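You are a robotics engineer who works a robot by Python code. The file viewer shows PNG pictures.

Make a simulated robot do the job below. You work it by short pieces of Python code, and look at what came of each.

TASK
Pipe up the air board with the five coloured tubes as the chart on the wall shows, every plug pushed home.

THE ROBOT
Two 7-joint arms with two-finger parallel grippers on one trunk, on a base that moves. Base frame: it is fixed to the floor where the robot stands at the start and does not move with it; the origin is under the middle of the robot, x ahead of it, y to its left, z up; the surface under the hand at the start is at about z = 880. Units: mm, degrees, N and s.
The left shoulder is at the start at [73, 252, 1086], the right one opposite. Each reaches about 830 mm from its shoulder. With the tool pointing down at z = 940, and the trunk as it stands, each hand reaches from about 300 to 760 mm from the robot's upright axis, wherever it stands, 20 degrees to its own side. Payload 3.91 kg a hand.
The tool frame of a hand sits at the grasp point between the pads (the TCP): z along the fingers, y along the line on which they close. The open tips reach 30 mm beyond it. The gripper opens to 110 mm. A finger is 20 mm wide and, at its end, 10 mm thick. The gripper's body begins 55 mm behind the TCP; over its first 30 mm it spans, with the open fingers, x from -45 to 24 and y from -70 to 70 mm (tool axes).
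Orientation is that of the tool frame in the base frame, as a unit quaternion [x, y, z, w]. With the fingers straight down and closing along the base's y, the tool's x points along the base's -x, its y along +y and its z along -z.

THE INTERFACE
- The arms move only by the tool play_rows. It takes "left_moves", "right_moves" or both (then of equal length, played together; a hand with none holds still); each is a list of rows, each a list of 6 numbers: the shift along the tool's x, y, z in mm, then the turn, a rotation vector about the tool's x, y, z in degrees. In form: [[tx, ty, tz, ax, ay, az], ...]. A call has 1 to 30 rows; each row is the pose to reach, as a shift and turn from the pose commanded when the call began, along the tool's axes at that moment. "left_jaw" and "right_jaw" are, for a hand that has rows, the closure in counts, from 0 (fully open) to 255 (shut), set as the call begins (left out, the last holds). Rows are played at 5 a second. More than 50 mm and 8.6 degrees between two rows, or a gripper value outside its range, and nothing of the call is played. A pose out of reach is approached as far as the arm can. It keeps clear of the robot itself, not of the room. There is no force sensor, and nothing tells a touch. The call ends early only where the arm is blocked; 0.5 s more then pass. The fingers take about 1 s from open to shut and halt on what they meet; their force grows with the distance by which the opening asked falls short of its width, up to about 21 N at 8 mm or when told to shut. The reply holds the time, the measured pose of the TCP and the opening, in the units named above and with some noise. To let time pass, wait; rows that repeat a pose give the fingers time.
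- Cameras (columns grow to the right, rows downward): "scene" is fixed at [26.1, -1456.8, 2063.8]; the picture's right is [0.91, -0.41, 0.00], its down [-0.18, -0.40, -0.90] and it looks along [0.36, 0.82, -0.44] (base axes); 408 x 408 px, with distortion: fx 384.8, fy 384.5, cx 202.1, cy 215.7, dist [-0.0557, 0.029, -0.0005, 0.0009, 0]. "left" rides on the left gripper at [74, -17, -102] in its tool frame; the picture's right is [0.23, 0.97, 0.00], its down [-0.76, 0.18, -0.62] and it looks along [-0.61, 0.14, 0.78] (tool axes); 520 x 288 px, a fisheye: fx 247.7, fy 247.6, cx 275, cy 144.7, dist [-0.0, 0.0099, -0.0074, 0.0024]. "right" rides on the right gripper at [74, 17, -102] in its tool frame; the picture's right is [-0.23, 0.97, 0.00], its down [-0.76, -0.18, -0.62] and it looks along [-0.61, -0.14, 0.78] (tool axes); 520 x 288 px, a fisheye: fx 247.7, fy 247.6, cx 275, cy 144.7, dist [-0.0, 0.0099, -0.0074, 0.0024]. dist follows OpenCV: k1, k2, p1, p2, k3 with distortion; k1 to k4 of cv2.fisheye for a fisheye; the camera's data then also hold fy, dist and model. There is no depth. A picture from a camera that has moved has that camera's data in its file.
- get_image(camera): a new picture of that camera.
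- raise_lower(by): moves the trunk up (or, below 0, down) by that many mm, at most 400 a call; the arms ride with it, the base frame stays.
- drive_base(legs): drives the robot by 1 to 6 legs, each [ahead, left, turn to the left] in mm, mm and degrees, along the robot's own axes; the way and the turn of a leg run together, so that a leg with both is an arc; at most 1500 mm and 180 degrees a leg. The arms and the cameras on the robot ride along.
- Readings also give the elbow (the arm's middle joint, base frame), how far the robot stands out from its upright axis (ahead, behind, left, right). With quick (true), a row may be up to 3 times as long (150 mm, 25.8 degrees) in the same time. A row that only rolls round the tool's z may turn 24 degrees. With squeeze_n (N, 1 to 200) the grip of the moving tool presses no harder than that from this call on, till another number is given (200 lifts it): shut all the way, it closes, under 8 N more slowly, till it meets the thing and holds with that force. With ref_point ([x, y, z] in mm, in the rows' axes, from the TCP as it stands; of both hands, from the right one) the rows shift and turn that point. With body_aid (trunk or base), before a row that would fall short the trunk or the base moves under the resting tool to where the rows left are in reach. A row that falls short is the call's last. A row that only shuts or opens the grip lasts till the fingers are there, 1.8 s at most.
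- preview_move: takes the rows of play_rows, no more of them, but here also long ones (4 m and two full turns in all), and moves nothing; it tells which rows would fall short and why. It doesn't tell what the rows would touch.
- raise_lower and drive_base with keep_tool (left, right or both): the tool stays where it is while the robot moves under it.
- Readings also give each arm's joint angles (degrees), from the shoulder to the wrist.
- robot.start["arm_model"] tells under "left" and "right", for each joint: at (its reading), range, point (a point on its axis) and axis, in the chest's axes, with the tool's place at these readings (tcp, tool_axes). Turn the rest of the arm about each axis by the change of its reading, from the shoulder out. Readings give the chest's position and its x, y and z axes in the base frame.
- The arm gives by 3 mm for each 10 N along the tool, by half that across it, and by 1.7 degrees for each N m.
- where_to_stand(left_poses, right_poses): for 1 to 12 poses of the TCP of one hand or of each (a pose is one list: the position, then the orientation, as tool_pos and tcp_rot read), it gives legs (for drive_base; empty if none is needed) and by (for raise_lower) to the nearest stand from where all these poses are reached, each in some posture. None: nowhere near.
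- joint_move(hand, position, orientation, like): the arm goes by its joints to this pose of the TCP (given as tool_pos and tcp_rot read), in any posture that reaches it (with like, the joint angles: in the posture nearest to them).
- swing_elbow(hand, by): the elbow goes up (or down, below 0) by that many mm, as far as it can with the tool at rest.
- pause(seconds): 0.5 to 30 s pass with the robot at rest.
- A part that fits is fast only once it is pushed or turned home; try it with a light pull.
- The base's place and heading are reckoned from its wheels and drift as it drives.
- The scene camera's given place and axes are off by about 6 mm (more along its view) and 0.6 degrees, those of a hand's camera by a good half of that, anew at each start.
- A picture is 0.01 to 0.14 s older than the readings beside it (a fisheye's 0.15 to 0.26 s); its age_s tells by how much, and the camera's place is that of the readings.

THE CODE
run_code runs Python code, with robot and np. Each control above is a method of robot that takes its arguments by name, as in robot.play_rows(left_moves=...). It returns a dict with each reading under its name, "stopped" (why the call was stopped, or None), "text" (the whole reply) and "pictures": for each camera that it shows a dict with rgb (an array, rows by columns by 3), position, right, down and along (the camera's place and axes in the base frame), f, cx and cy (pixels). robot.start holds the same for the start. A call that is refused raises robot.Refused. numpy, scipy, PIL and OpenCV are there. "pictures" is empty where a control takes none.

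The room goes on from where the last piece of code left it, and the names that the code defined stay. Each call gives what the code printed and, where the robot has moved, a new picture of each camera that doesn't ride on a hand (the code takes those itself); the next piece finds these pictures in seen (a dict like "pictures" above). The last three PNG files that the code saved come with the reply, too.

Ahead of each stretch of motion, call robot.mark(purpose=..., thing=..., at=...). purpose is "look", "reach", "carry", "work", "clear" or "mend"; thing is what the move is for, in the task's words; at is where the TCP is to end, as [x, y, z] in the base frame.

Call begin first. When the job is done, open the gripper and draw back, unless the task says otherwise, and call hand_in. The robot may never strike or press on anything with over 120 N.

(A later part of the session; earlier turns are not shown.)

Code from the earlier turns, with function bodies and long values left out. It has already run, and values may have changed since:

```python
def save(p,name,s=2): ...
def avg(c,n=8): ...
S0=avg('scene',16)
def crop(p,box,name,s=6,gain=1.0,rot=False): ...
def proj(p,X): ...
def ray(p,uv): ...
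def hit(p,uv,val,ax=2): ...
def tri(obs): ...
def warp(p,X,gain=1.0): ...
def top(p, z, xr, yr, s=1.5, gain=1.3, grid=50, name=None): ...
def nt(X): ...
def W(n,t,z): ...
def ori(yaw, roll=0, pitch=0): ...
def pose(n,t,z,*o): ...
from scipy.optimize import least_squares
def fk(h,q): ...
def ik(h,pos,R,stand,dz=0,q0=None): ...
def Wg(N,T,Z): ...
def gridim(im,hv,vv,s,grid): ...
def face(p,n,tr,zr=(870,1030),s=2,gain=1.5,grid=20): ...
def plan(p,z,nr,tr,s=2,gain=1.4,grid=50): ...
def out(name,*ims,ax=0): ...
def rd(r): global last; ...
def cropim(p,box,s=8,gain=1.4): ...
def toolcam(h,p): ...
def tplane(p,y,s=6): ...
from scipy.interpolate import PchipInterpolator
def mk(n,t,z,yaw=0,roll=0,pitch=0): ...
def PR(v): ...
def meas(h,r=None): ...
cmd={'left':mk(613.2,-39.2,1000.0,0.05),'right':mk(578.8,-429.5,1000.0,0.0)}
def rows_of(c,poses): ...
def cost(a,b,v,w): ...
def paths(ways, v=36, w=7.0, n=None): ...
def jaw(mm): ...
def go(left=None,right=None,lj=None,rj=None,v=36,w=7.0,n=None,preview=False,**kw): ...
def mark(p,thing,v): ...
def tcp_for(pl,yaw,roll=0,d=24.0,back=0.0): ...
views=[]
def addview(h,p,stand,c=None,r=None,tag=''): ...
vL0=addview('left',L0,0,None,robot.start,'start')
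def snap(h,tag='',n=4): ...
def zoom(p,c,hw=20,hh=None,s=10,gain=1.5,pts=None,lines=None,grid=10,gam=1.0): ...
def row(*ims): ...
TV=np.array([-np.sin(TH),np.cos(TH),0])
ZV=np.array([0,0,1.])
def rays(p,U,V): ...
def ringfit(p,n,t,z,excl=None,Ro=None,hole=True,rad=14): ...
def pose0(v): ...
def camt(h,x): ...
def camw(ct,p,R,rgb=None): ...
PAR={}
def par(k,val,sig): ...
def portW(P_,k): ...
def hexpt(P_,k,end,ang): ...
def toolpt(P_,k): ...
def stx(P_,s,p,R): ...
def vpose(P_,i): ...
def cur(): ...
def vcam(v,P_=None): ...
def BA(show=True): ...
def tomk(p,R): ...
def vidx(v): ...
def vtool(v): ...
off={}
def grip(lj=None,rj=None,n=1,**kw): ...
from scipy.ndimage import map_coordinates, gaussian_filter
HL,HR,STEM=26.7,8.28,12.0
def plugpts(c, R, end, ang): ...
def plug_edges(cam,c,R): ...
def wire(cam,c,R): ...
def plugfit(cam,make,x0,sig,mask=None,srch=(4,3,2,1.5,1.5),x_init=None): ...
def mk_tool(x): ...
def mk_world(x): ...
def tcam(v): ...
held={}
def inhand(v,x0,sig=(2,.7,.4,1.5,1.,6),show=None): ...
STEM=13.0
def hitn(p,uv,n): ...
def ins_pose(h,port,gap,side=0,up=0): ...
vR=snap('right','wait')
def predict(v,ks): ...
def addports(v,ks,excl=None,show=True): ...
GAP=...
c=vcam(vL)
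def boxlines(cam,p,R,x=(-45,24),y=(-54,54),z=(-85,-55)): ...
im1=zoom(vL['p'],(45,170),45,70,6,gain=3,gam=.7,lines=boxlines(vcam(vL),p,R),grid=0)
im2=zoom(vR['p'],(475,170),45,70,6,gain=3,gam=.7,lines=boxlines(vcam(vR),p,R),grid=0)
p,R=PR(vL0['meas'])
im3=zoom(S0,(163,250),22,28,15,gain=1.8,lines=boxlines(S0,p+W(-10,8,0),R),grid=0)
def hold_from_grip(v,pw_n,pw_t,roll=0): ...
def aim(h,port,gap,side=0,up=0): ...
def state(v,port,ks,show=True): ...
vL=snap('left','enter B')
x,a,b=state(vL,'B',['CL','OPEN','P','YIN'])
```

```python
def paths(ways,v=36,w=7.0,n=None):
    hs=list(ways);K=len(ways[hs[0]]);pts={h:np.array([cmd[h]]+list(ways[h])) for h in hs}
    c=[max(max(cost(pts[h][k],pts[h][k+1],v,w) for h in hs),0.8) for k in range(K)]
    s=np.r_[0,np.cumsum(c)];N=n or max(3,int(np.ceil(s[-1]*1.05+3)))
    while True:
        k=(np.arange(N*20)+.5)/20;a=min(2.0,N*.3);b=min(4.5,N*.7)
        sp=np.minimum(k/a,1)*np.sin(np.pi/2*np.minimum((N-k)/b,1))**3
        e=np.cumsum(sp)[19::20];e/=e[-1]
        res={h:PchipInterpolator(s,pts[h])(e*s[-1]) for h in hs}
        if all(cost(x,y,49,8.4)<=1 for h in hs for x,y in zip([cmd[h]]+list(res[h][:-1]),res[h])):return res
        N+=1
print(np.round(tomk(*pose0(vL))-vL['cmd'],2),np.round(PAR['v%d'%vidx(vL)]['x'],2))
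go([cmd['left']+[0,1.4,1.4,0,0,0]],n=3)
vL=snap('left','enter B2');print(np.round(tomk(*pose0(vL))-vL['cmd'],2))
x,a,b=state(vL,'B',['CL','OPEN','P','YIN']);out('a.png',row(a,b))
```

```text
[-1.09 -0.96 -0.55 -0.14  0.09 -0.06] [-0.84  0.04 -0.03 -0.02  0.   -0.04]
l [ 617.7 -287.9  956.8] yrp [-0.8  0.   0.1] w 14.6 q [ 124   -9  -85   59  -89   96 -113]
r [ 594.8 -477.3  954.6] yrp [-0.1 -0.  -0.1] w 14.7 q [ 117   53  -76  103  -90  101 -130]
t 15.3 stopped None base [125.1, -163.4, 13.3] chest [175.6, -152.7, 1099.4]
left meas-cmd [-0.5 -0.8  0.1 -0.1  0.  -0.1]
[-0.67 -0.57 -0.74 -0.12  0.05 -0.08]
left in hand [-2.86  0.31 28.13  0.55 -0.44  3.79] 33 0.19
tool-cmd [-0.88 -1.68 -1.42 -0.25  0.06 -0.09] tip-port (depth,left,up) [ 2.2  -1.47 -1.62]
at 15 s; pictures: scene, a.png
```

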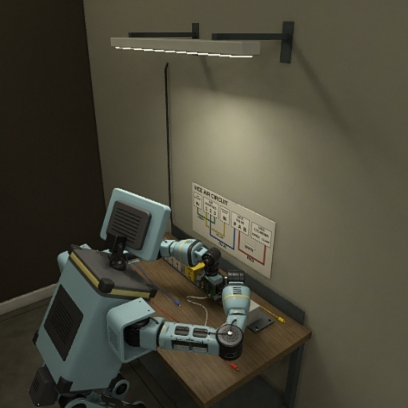

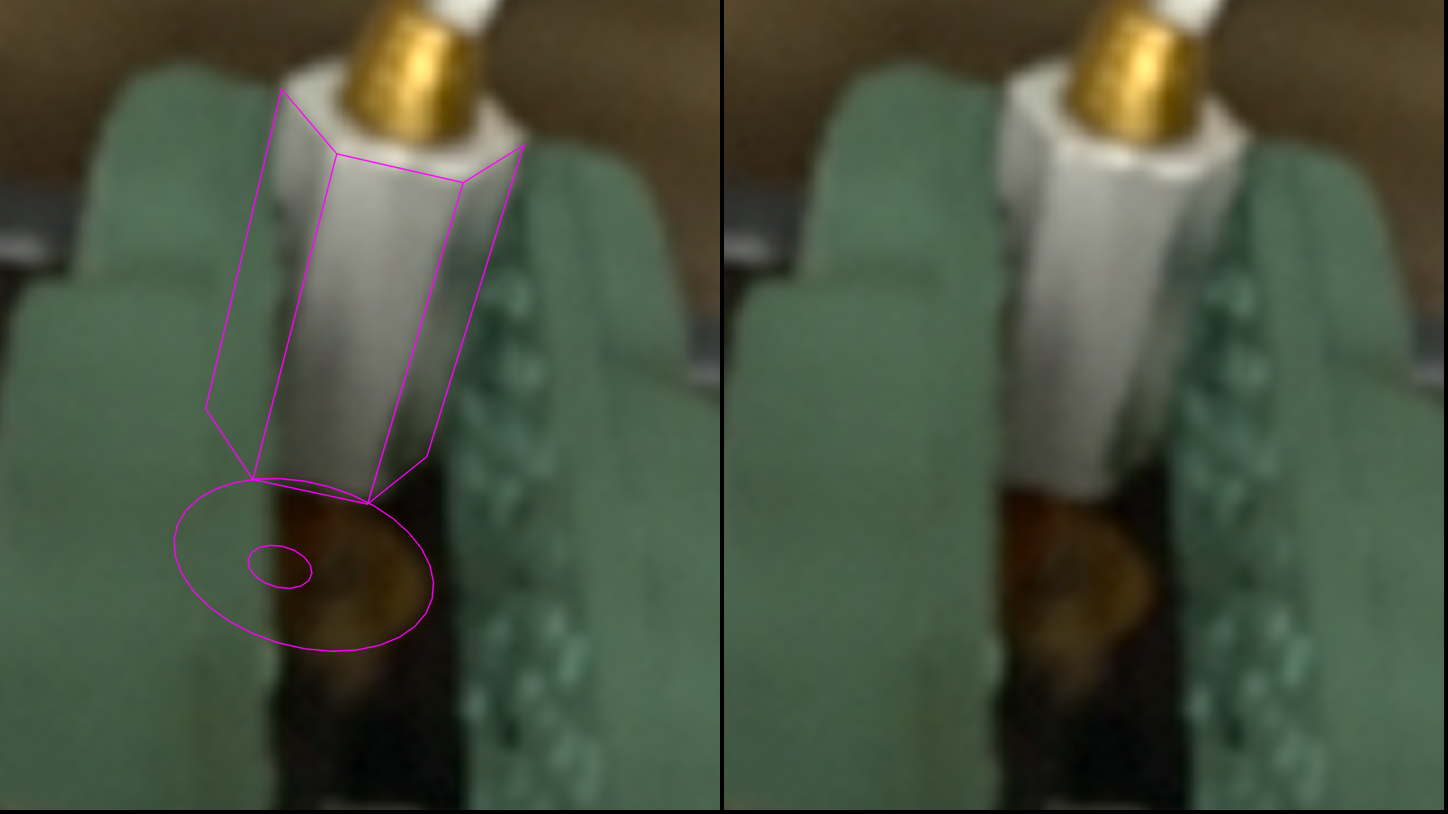

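```python
r=robot.pause(seconds=0.5);rd(r)
old=vL;vL=snap('left','enter B3');print(np.round(tomk(*pose0(vL))-vL['cmd'],2))
x,a,b=state(vL,'B',['CL','OPEN','P','YIN']);out('a.png',row(a,b))
for k in vL['obs']:print(k,np.round(vL['obs'][k]-old['obs'][k],2),np.round(old['obs'][k]-views[-3]['obs'][k],2))
```

```text
l [ 617.8 -287.8  956.7] yrp [-0.8  0.   0.1] w 14.6 q [ 124   -9  -85   59  -89   96 -113]
r [ 594.7 -477.4  954.7] yrp [-0.1 -0.  -0.1] w 14.7 q [ 117   53  -76  103  -90  101 -130]
t 15.8 stopped None base [125.1, -163.4, 13.3] chest [175.5, -152.7, 1099.4]
[-0.56 -0.48 -0.96 -0.1   0.06 -0.08]
left in hand [-2.75  0.27 28.12  0.37 -0.58  3.58] 36 0.19
tool-cmd [-0.28 -0.46 -1.06 -0.16  0.07 -0.08] tip-port (depth,left,up) [ 2.74 -0.32 -1.32]
CL [-0.96 -1.35] [-0.12 -0.76]
OPEN [-1.52 -1.47] [-0.01 -1.12]
P [-1.18 -0.98] [ 0.72 -1.35]
YIN [-0.53 -0.59] [ 0.66 -1.28]
at 16 s; pictures: scene, a.png
```

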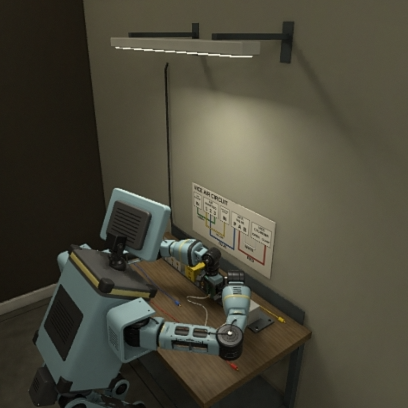

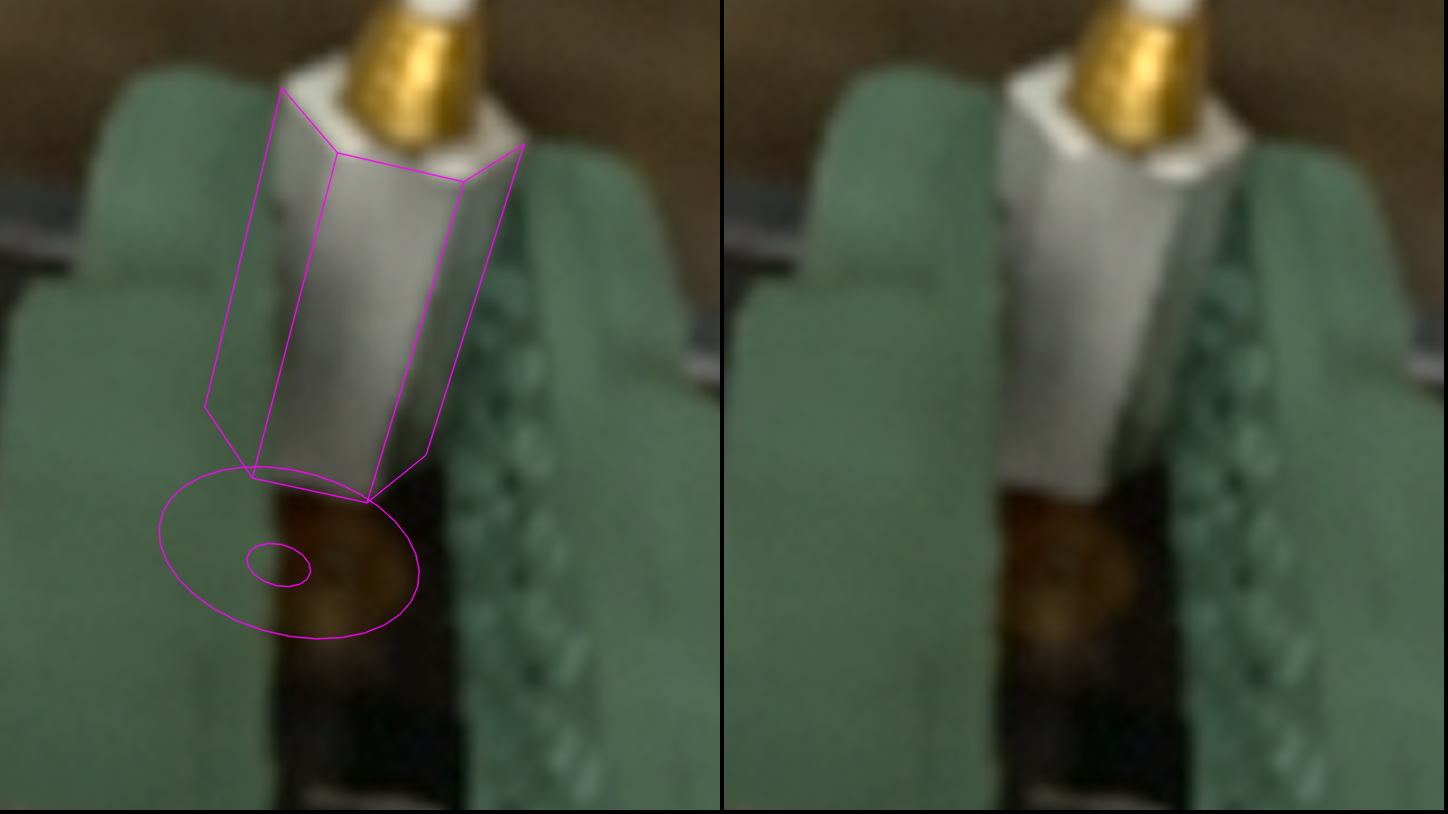

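```python
for i in (1,4,5,10,11,12,13):
    if 'v%d'%i in PAR:PAR['v%d'%i]['s']=np.array([1.5]*3+[.25]*3)
_paths=paths
def paths(ways,v=36,w=7.0,n=None):
    res=_paths(ways,v,w,n)
    return {h:np.vstack([x]+[x[-1:]]*DW) for h,x in res.items()}
DW=1
BA(False);print(np.round(cur()['board'],2),np.round(vtool(vL)-vL['cmd'],2))
go([cmd['left']+[12.5,-0.07,0.4,0,0,0]],n=8)
vL=snap('left','home B');print(np.round(tomk(*pose0(vL))-vL['cmd'],2))
x,a,b=state(vL,'B',['CL','OPEN','P','YIN']);out('a.png',row(a,b))
vR=snap('right','wait2');save(vR['p'],'b.png',3)
```

```text
[ 6.4479e+02 -2.9000e-01  9.2829e+02] [-0.64 -0.24 -1.04 -0.11  0.06 -0.08]
l [ 627.5 -287.4  955.8] yrp [-0.9  0.2  1. ] w 14.5 q [ 124  -10  -85   54  -89   96 -116]
r [ 594.1 -477.3  955.1] yrp [-0.1 -0.  -0.2] w 14.7 q [ 117   53  -76  103  -90  101 -130]
t 17.7 stopped None base [125.1, -163.4, 13.3] chest [174.8, -152.9, 1099.5]
left meas-cmd [-3.3 -0.3 -1.3 -0.2  0.2 -1. ]
[-3.67 -0.1  -1.74 -0.22  0.25 -0.93]
left in hand [-2.37  0.24 28.12  0.44 -0.91  4.54] 31 0.23
tool-cmd [-4.25  0.11 -1.81 -0.2   0.24 -0.93] tip-port (depth,left,up) [10.61  0.13 -2.06]
at 18 s; pictures: scene, a.png, b.png
```

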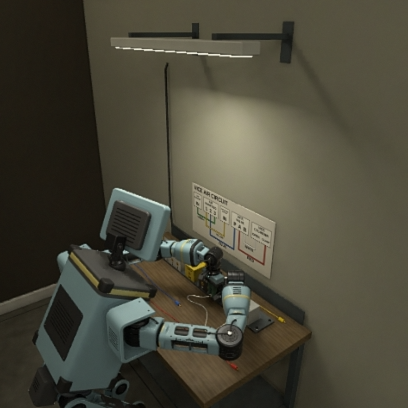

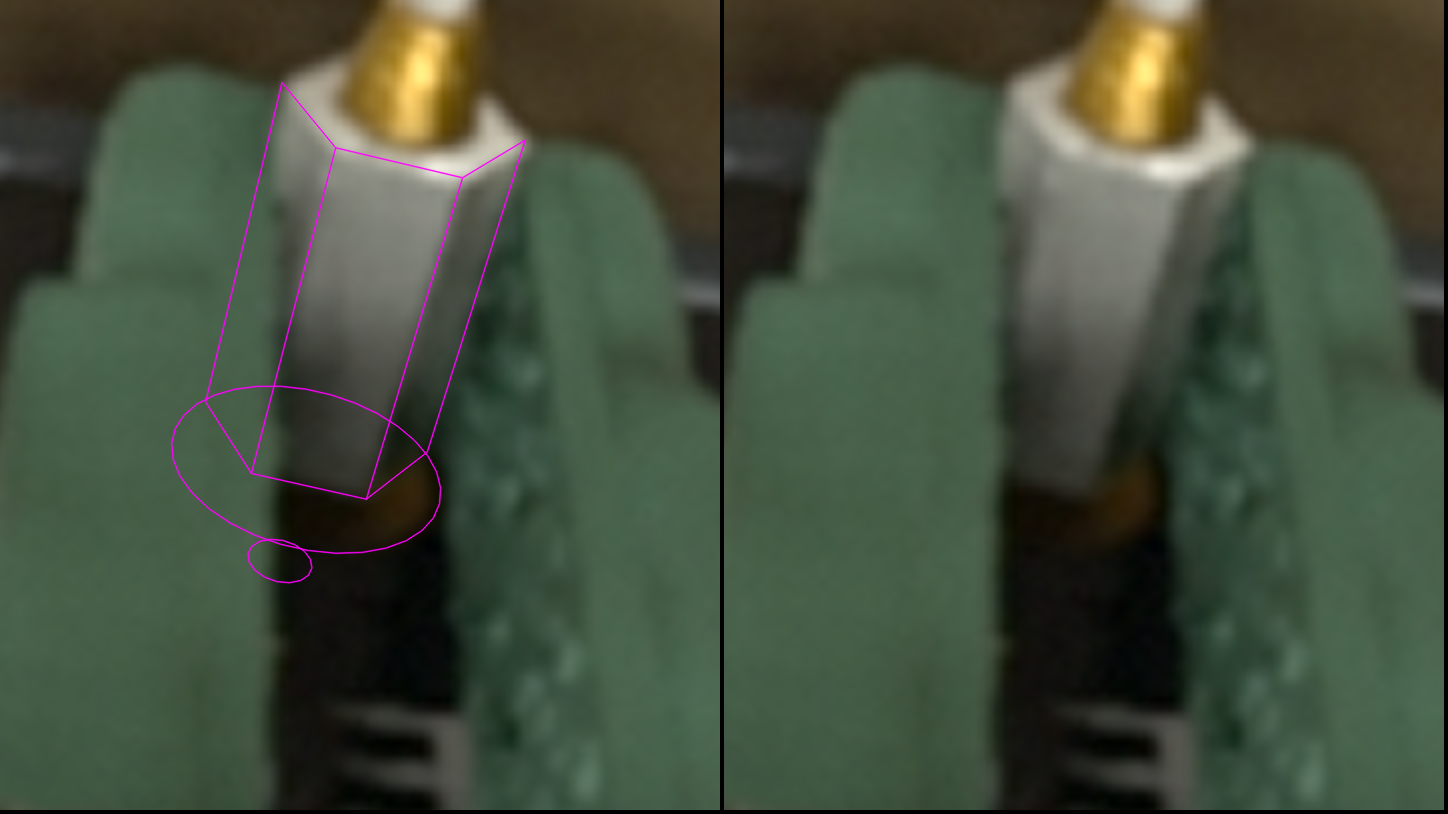

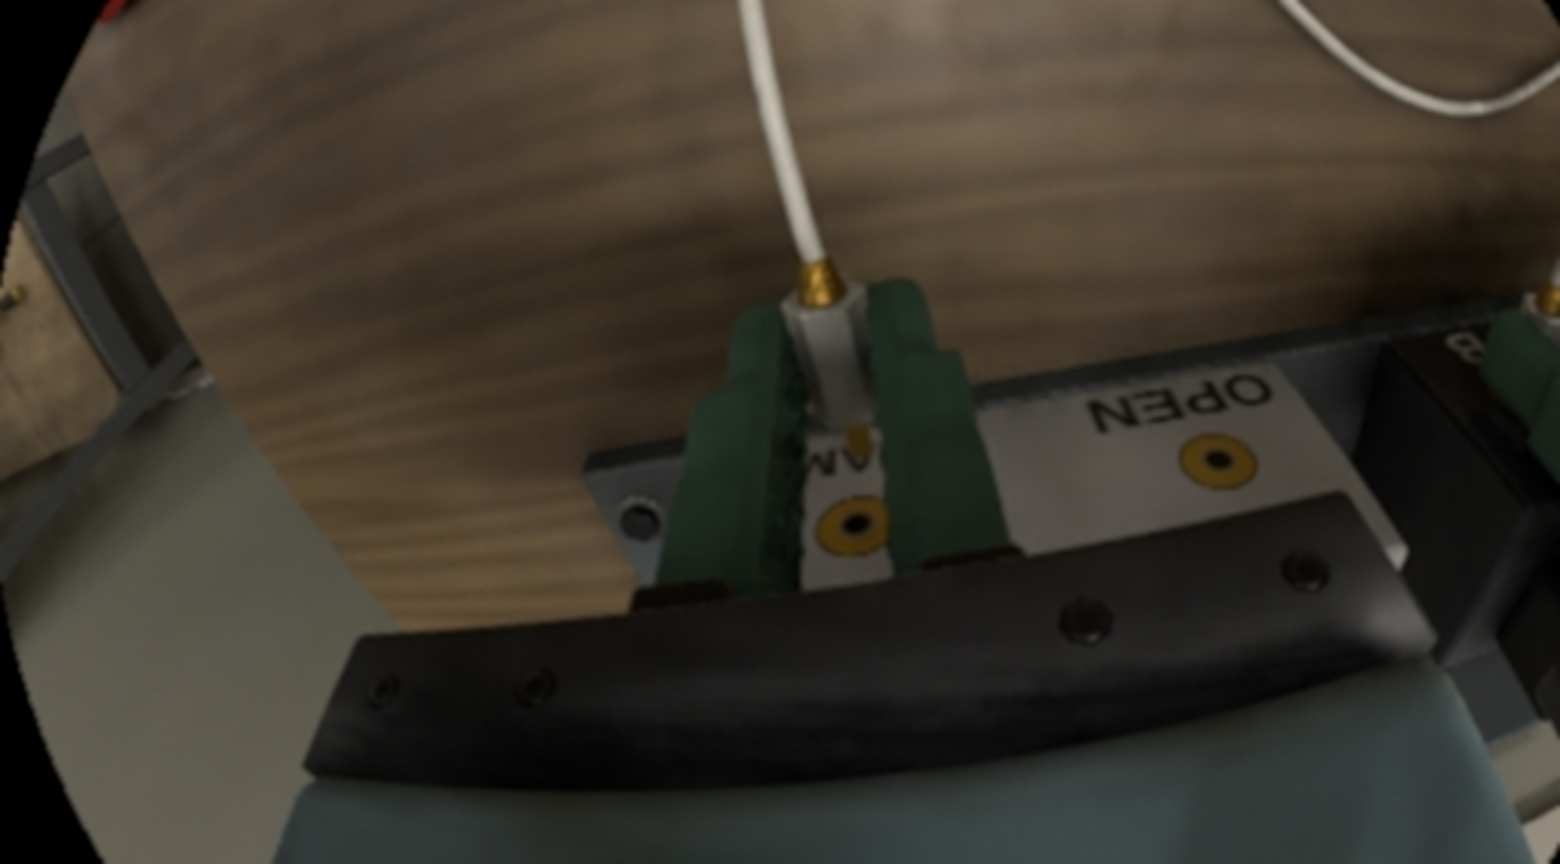

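```python
go([cmd['left']+[2.8,0,-1.0,0,0,1.0]],n=4)
old=vL;vL=snap('left','home B2');print(np.round(tomk(*pose0(vL))-vL['cmd'],2))
x,a,b=state(vL,'B',['CL','OPEN','P','YIN']);out('a.png',row(a,b))
for k in vL['obs']:print(k,np.round(vL['obs'][k]-old['obs'][k],2))
```

```text
l [ 631.4 -286.8  954.1] yrp [-0.5  0.2 -0.3] w 14.5 q [ 124  -10  -85   54  -90   96 -116]
r [ 594.5 -475.6  954.9] yrp [-0.1 -0.  -0.2] w 14.7 q [ 117   53  -76  103  -90  101 -130]
t 18.9 stopped None base [125.1, -163.4, 13.3] chest [174.7, -152.9, 1099.5]
left meas-cmd [-2.1  0.3 -2.   0.1  0.2 -0.7]
[-2.55 -0.46 -2.01  0.02  0.15 -0.8 ]
left in hand [-3.43  0.3  28.02  0.27  0.63  5.05] 31 0.16
tool-cmd [-3.31 -0.27 -1.56  0.09  0.05 -0.8 ] tip-port (depth,left,up) [15.89 -0.1  -1.4 ]
CL [-0.65 -5.86]
OPEN [-0.44 -5.93]
P [ 2.65 -2.64]
YIN [ 2.51 -1.2 ]
at 19 s; pictures: scene, a.png
```

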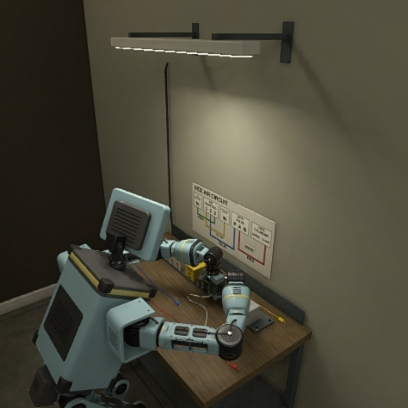

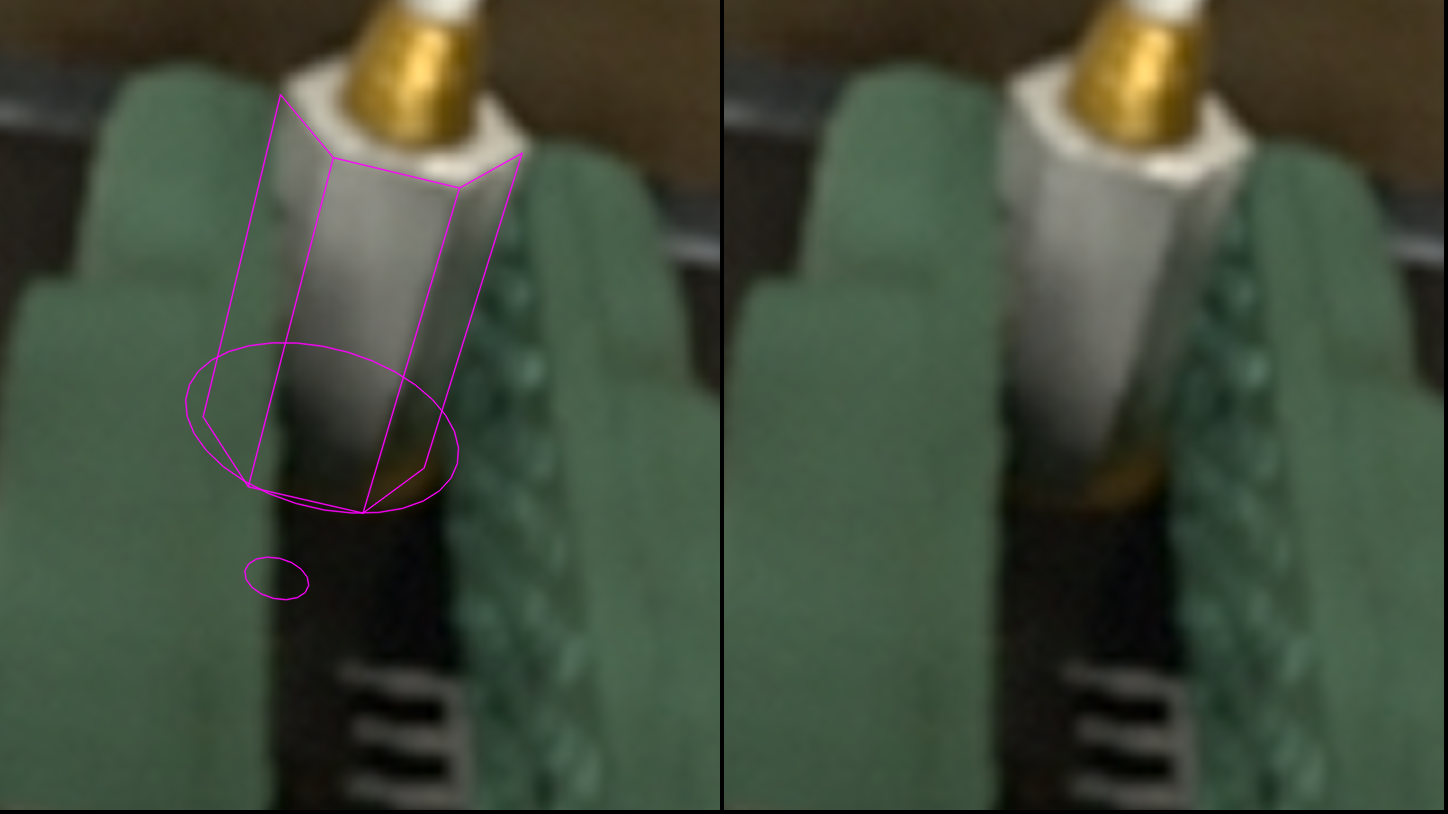

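```python
def shift(v0,v1,box=(268,86,300,106)):
    a=np.asarray(v0['p']['rgb'],np.float32).mean(2);b=np.asarray(v1['p']['rgb'],np.float32).mean(2)
    x0,y0,x1,y1=box;V,U=np.mgrid[y0:y1,x0:x1].astype(float)
    def f(d):
        B=map_coordinates(b,[V+d[1],U+d[0]],order=1).ravel();A=np.stack([a[y0:y1,x0:x1].ravel(),np.ones(B.size)],1)
        return A@np.linalg.lstsq(A,B,rcond=None)[0]-B
    return np.round(least_squares(f,[.01,.01],diff_step=None,x_scale=1).x,2)
def depth(v,port,ks):
    addports(v,ks,show=False);BA(False)
    p,R=vpose(cur(),vidx(v));c,Rp=mk_tool(held[v['h']]);tip=p+R.apply(c+Rp.apply([HL/2+STEM,0,0]))
    d=nt(tip-portW(cur(),port));print(v['h'],'tool-cmd',np.round(vtool(v)-v['cmd'],2),'tip-port (depth,left,up)',np.round(d,2),'depth if level',round(d[0]+0.8*d[2],2))
    return d
depth(vL,'B',[])
go([cmd['left']+[2.2,0,-0.4,0,0,0.4]],n=3)
old=vL;vL=snap('left','home B3');print(np.round(tomk(*pose0(vL))-vL['cmd'],2))
depth(vL,'B',['CL','OPEN','P','YIN']);print('slip px',shift(views[14],old),shift(views[14],vL))
for k in vL['obs']:print(k,np.round(vL['obs'][k]-old['obs'][k],2))
out('a.png',row(*[zoom(v['p'],(280,130),40,45,9,gain=2.5,gam=.7,grid=0) for v in (old,vL)]))
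```

```text
left tool-cmd [-3.31 -0.27 -1.56  0.09  0.05 -0.8 ] tip-port (depth,left,up) [15.42  0.09 -1.72] depth if level 14.04
l [ 631.4 -286.9  954. ] yrp [-0.7  0.3 -0.3] w 14.5 q [ 124  -10  -85   54  -90   96 -116]
r [ 592.2 -477.   955.7] yrp [-0.1 -0.  -0.2] w 14.7 q [ 117   53  -76  103  -90  101 -130]
t 19.9 stopped None base [125.0, -163.4, 13.3] chest [174.6, -152.7, 1099.9]
left meas-cmd [-4.3  0.2 -1.7 -0.   0.3 -1.1]
[-4.57 -0.45 -1.54 -0.07  0.28 -1.16]
left tool-cmd [-5.37 -0.16 -1.22 -0.09  0.31 -1.16] tip-port (depth,left,up) [15.46  0.29 -1.7 ] depth if level 14.1
slip px [0.02 0.03] [0.01 0.02]
CL [-0.83  1.37]
OPEN [-0.47  0.83]
P [-0.17 -0.92]
YIN [-0.35 -1.43]
at 20 s; pictures: scene, a.png
```

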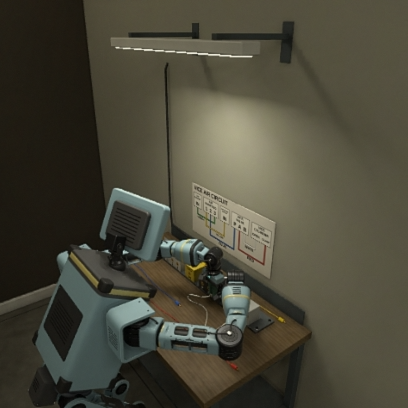

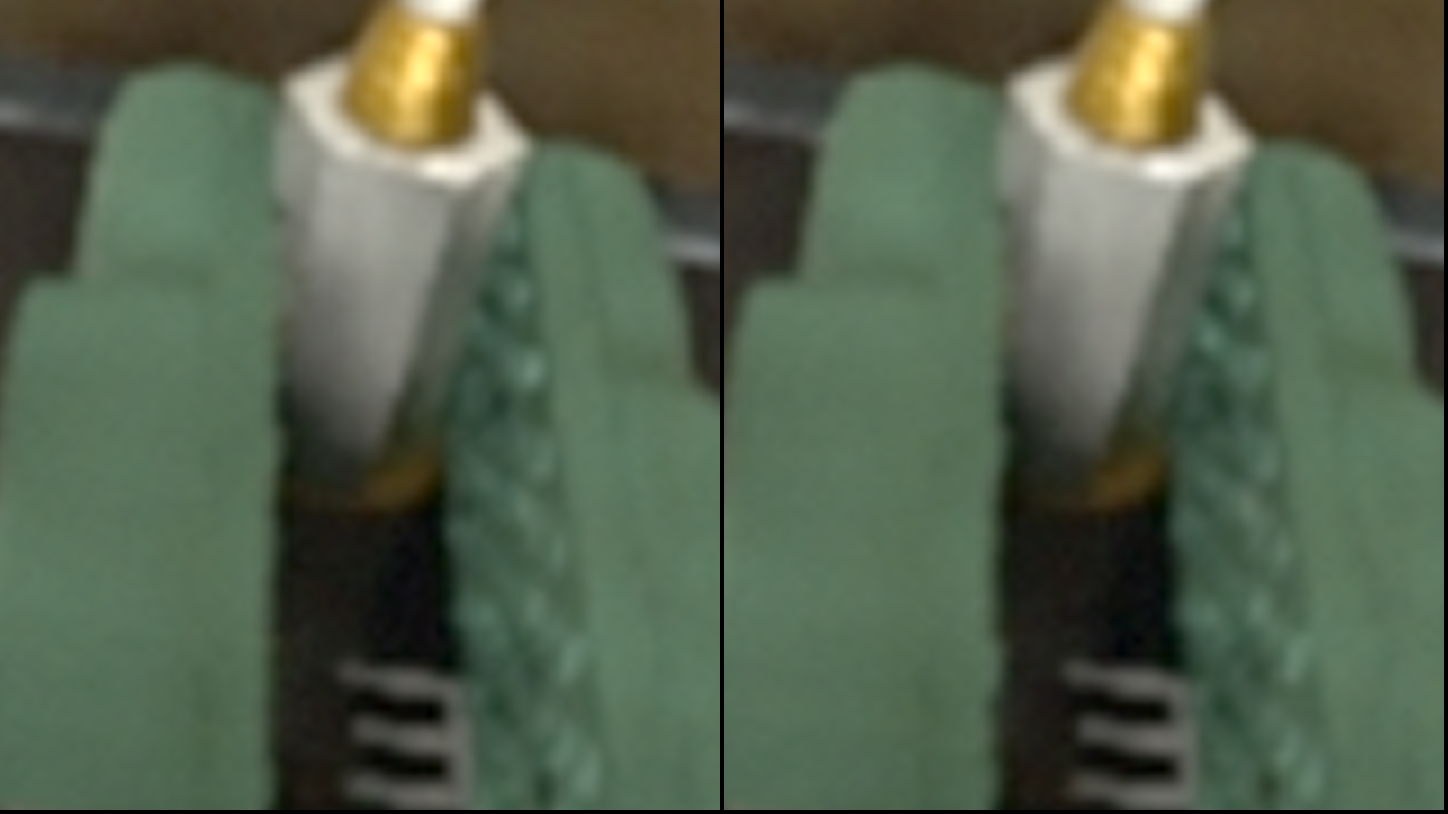

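```python
mark('work','light pull on the white plug in B',cmd['left']+[-6.5,0,-0.9,0,0,-1.3])
go([cmd['left']+[-6.5,0,-0.9,0,0,-1.3]],n=4)
old=vL;vL=snap('left','pull B');print(np.round(tomk(*pose0(vL))-vL['cmd'],2))
depth(vL,'B',['CL','OPEN','P','YIN']);print('slip px',shift(views[14],vL))
out('a.png',row(*[zoom(v['p'],(280,130),40,45,6,gain=2.5,gam=.7,grid=0) for v in (old,vL)]))
S2=avg('scene',4);out('b.png',plan(S2,887,(220,900),(-760,520),1.3,1.6))
```

```text
l [ 631.3 -286.7  954. ] yrp [-0.8 -0.  -0.2] w 14.5 q [ 124  -10  -85   56  -90   96 -115]
r [ 595.1 -476.5  953. ] yrp [-0.1 -0.  -0.1] w 14.7 q [ 117   53  -76  103  -90  101 -130]
t 21.3 stopped None base [125.2, -163.4, 13.3] chest [176.9, -152.6, 1099.5]
left meas-cmd [ 2.1  0.5 -0.8 -0.1 -0.   0.1]
[ 1.27  0.2  -0.65 -0.05 -0.05  0.1 ]
left tool-cmd [ 1.13  0.31 -0.37 -0.13  0.1   0.1 ] tip-port (depth,left,up) [15.36  0.61 -1.67] depth if level 14.02
slip px [0.   0.02]
at 21 s; pictures: scene, a.png, b.png
```

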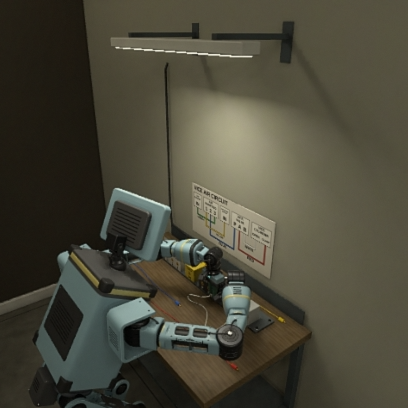

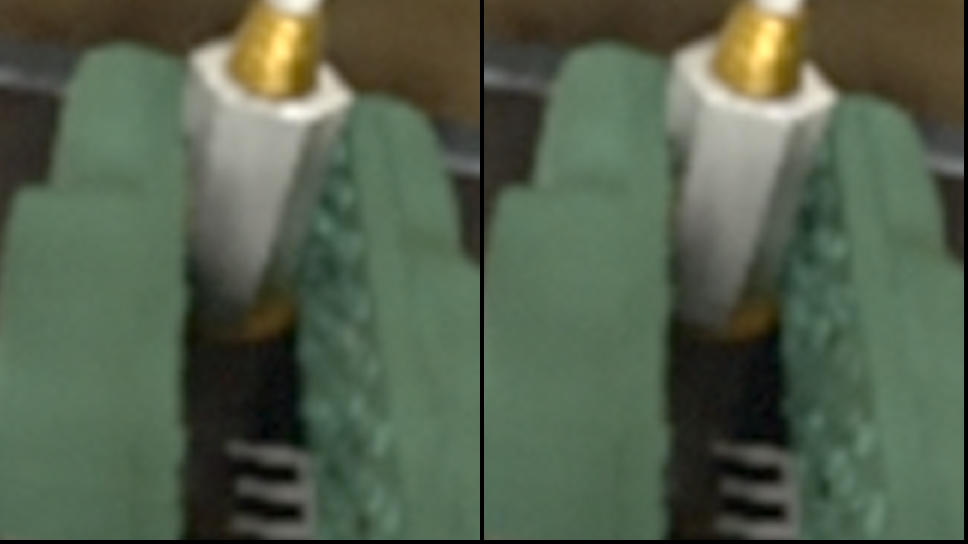

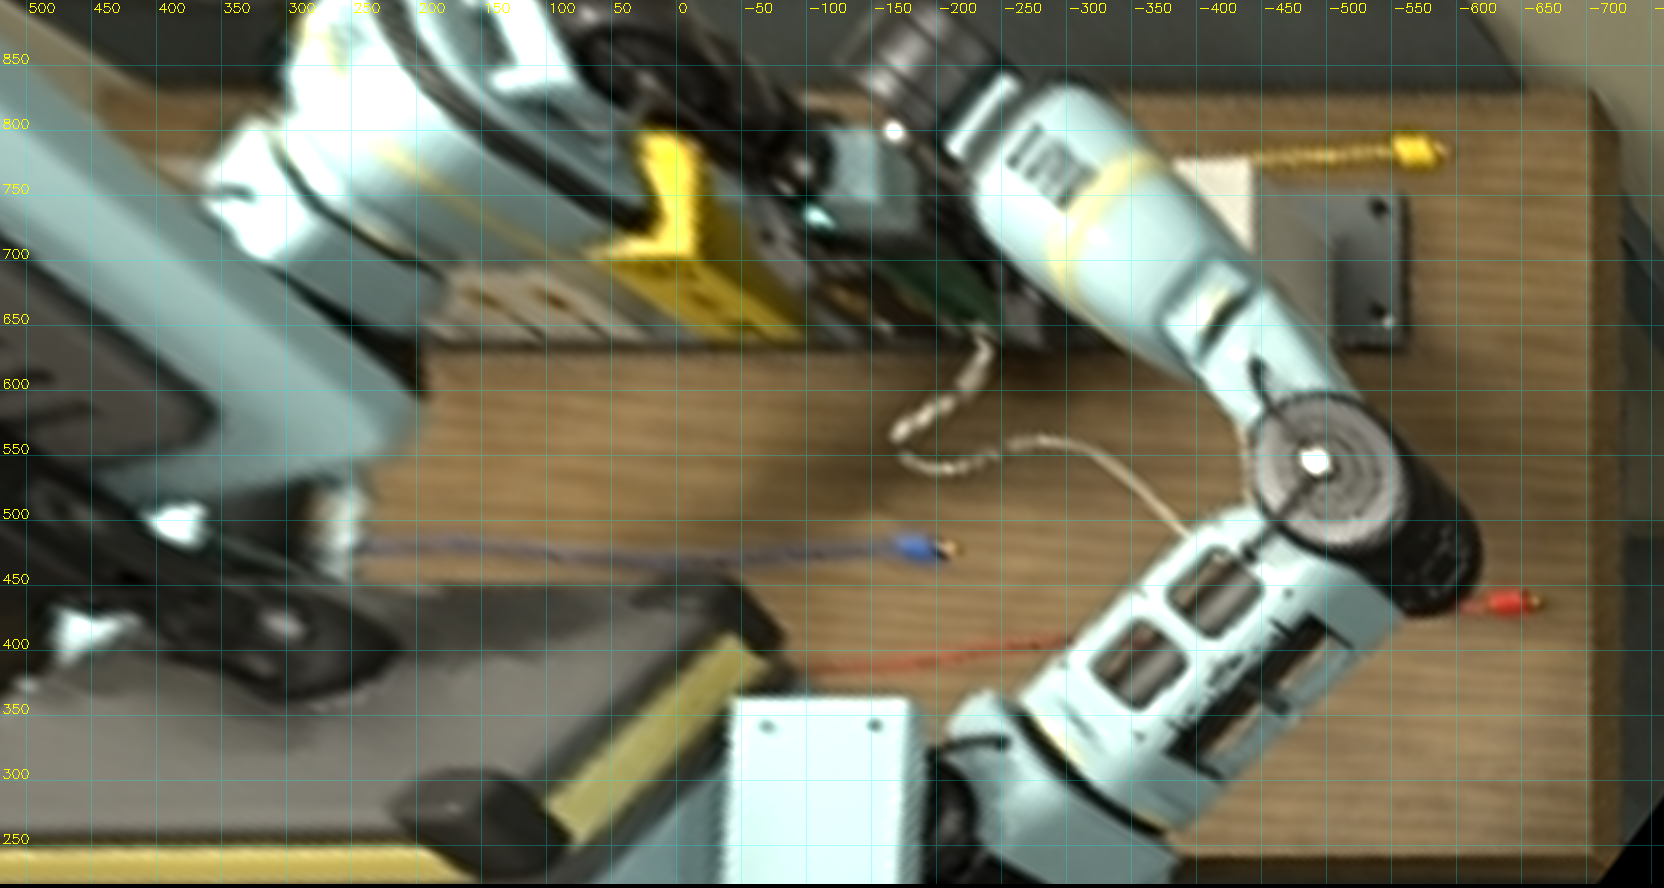

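```python
vR=views[16];print(vR['tag']);addports(vR,['OPEN']);addports(vR,['CL'],GAP['right'])
PAR['v16']=None;del PAR['v16'];BA(False);off['right']=vtool(vR)-vR['cmd'];print(np.round(off['right'],2))
hbl=mk(489,378,948,85)
pr=aim('right','OPEN',10,5,-1.2)
wl=[mk(618,-287,990,0),mk(560,-130,1012,15),mk(500,230,995,70),hbl]
wr=[cmd['right'].copy(),(cmd['right']+pr)/2,pr,pr]
go(wl,wr,preview=True)
mark('clear','white tube',wl[0]);grip(lj=36)
mark('carry','white tube',pr)
go(wl,wr,v=42)
vL=snap('left','hover b');vR=snap('right','pre OPEN')
save(vL['p'],'a.png',2);save(vR['p'],'b.png',3)
```

```text
wait2
right OPEN [405.67 152.91] d [-0.26  1.3 ] [10.38  3.11] 4.0
right CL [285.1  174.33] d [-0.6   1.08] [10.42  3.18] 3.9
[-0.8  -0.71 -0.04  0.06 -0.1   0.2 ]
26 rows: every row is in reach
l [ 630.1 -288.4  954.2] yrp [-0.8 -0.  -0.3] w 35.5 q [ 124  -10  -85   56  -90   96 -115]
r [ 594.7 -476.5  953.2] yrp [-0.1 -0.  -0.1] w 14.7 q [ 117   53  -76  103  -90  101 -130]
t 21.9 stopped None base [125.1, -163.4, 13.3] chest [176.4, -152.7, 1099.5]
left meas-cmd [ 0.9 -1.2 -0.6 -0.1 -0.   0.2]
right meas-cmd [ 0.2 -0.6 -1.2  0.1 -0.   0.1]
l [489.2 377.  948.5] yrp [85.  -0.2  0. ] w 35.5 q [117  90 -79  99 -89  98 -86]
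r [ 605.9 -387.4  954.1] yrp [-0.1 -0.  -0.1] w 14.7 q [ 118   40  -78  100  -90  101 -120]
t 26.8 stopped None base [125.1, -163.4, 13.3] chest [175.8, -153.0, 1100.6]
left meas-cmd [ 0.2 -1.   0.5  0.  -0.2 -0. ]
right meas-cmd [-0.5 -1.2  0.6  0.1 -0.   0.1]
at 27 s; pictures: scene, a.png, b.png
```

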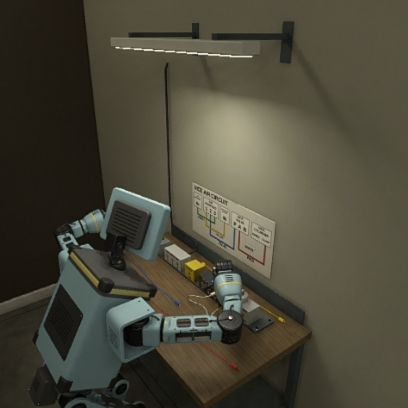

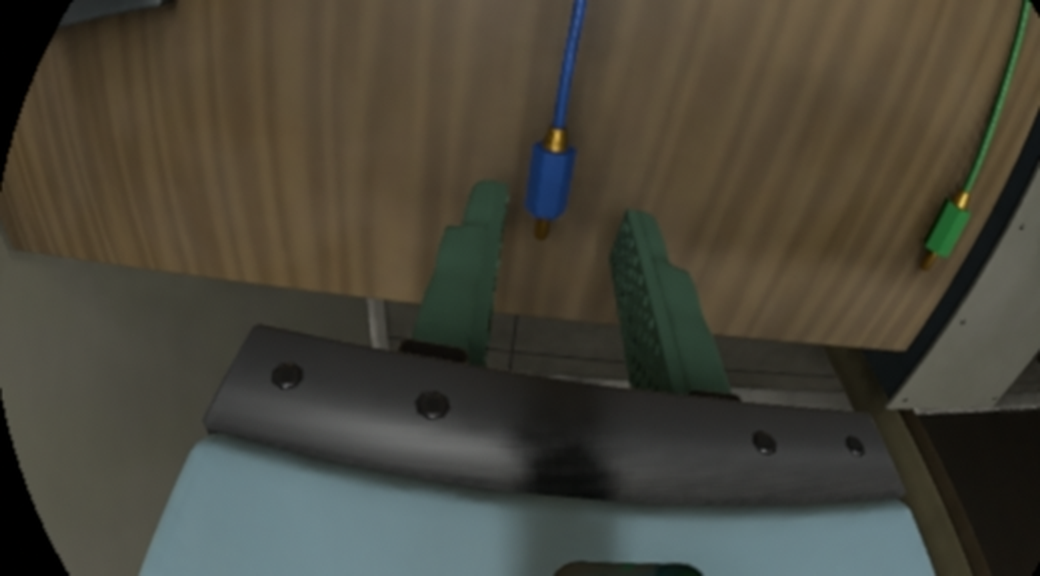

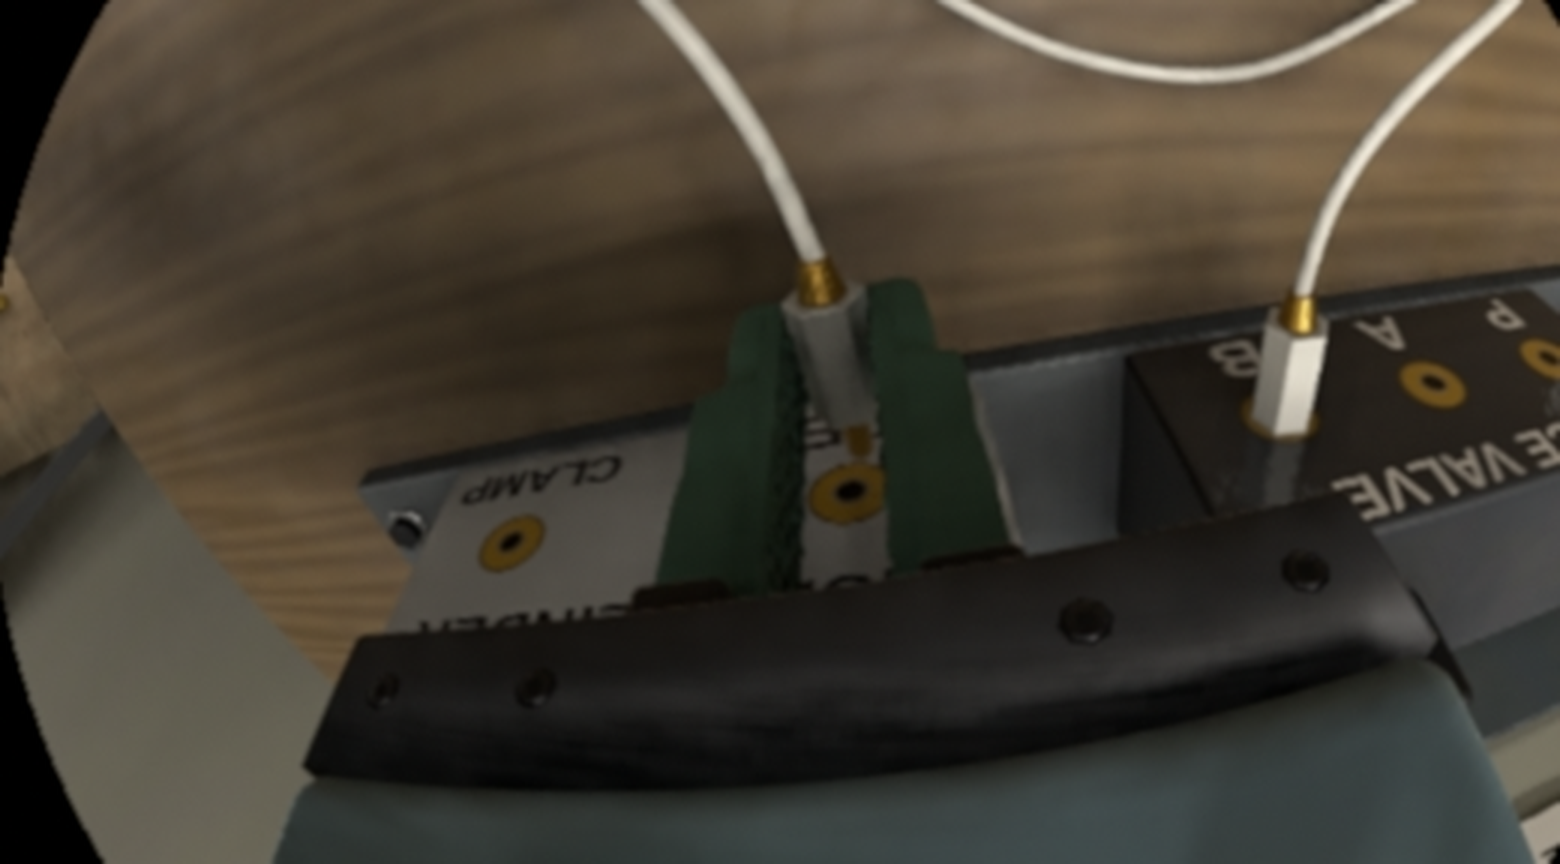

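```python
addports(vR,['CL','A']);addports(vR,['OPEN'],GAP['right']);BA(False)
off['right']=vtool(vR)-vR['cmd'];print(np.round(off['right'],2),'slip',shift(views[9],vR,(260,86,290,106)))
vRg=vR
mark('work','white tube plug into vice cylinder OPEN',aim('right','OPEN',-15.4,0,-1.2))
go(right=[aim('right','OPEN',4,0,-1.2),aim('right','OPEN',0,0,-1.2),aim('right','OPEN',-6,0,-1.2)],n=8)
vR=snap('right','enter OPEN');print(np.round(tomk(*pose0(vR))-vR['cmd'],2))
depth(vR,'OPEN',['CL','A']);print('slip',shift(vRg,vR,(260,86,290,106)))
out('a.png',zoom(vR['p'],(280,130),40,45,7,gain=2.5,gam=.7,grid=0))
```

```text
right CL [169.88 180.27] d [-0.44 -0.17] [10.5   2.97] 3.4
right A [477.28 127.29] d [-0.46  0.29] [9.53 3.2 ] 2.8
right OPEN [283.17 163.23] d [-0.41 -0.03] [10.49  3.22] 4.0
[-1.12 -1.    0.59  0.09 -0.1   0.1 ] slip [0.07 0.02]
l [488.9 376.7 948.9] yrp [85.  -0.2 -0.1] w 35.5 q [117  90 -79  99 -89  98 -86]
r [ 620.  -390.9  951.7] yrp [-0.1 -0.1  0. ] w 14.7 q [ 118   39  -78   96  -91  101 -123]
t 28.7 stopped None base [125.1, -163.4, 13.3] chest [175.5, -153.2, 1100.6]
right meas-cmd [-2.7 -0.  -1.2  0.1 -0.1 -0. ]
[-2.16 -0.67 -0.86  0.06 -0.15 -0.05]
right tool-cmd [-1.83 -1.07 -0.36  0.07 -0.18 -0.04] tip-port (depth,left,up) [ 5.32 -0.16 -2.08] depth if level 3.66
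slip [0.01 0.  ]
at 29 s; pictures: scene, a.png
```

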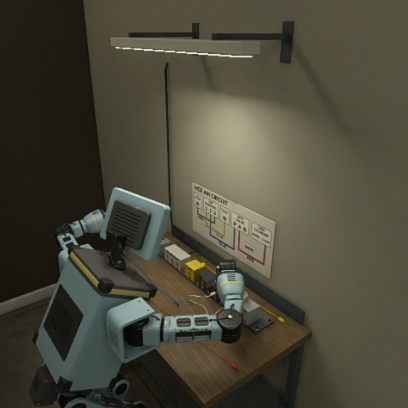

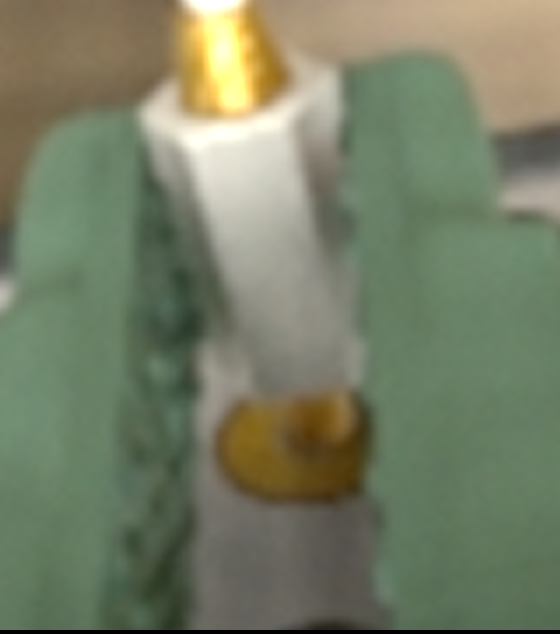

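```python
def play(poses,**kw):
    r=robot.play_rows(**{h+'_moves':rows_of(cmd[h],x) for h,x in poses.items()},**kw)
    for h in poses:cmd[h]=np.array(poses[h][-1]).copy()
    rd(r)
    if r['stopped']:print(r['text'])
def pushrows(c,d0,over=20.3,back=13.9):
    # c: commanded pose at which the stem is d0 deep and free
    ax=np.array([1,np.tan(np.radians(cur()['board'][1])),0,0,0,0]);rows=[]
    ds=list(np.linspace(d0,over,max(4,int(round((over-d0)/2.6)))+1)[1:])+[over,over-(over-back)*.45,over-(over-back)*.9,back,back]
    for d in ds:
        f=np.clip((d-10.6)/4,0,1) if len(rows)<len(ds)-4 else np.clip((d-15.4)/(over-15.4),0,1)
        rows.append(c+ax*(d-d0)+np.array([-.45,0,-.45,0,0,1.0])*f)
    return rows
play({'right':pushrows(cmd['right'],5.3)})
vR=snap('right','home OPEN');print(np.round(tomk(*pose0(vR))-vR['cmd'],2))
depth(vR,'OPEN',['CL','A']);print('slip',shift(vRg,vR,(260,86,290,106)))
out('a.png',zoom(vR['p'],(280,130),40,45,7,gain=2.5,gam=.7,grid=0))
S2=avg('scene',4);out('b.png',plan(S2,887,(350,700),(-600,100),2,1.6))
```

```text
l [489.1 376.7 948.8] yrp [85.  -0.2 -0.1] w 35.5 q [117  90 -79  99 -89  98 -86]
r [ 629.6 -393.2  952.6] yrp [-0.2 -0.1  0.1] w 14.7 q [ 118   38  -78   93  -91  101 -125]
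t 31.0 stopped None base [125.3, -163.3, 13.3] chest [175.8, -153.1, 1100.6]
[-0.59 -1.77 -0.04 -0.03 -0.11 -0.11]
right tool-cmd [-0.97 -1.15 -0.27  0.   -0.1  -0.11] tip-port (depth,left,up) [14.75 -0.22 -2.1 ] depth if level 13.07
slip [ 0.04 -0.01]
at 31 s; pictures: scene, a.png, b.png
```

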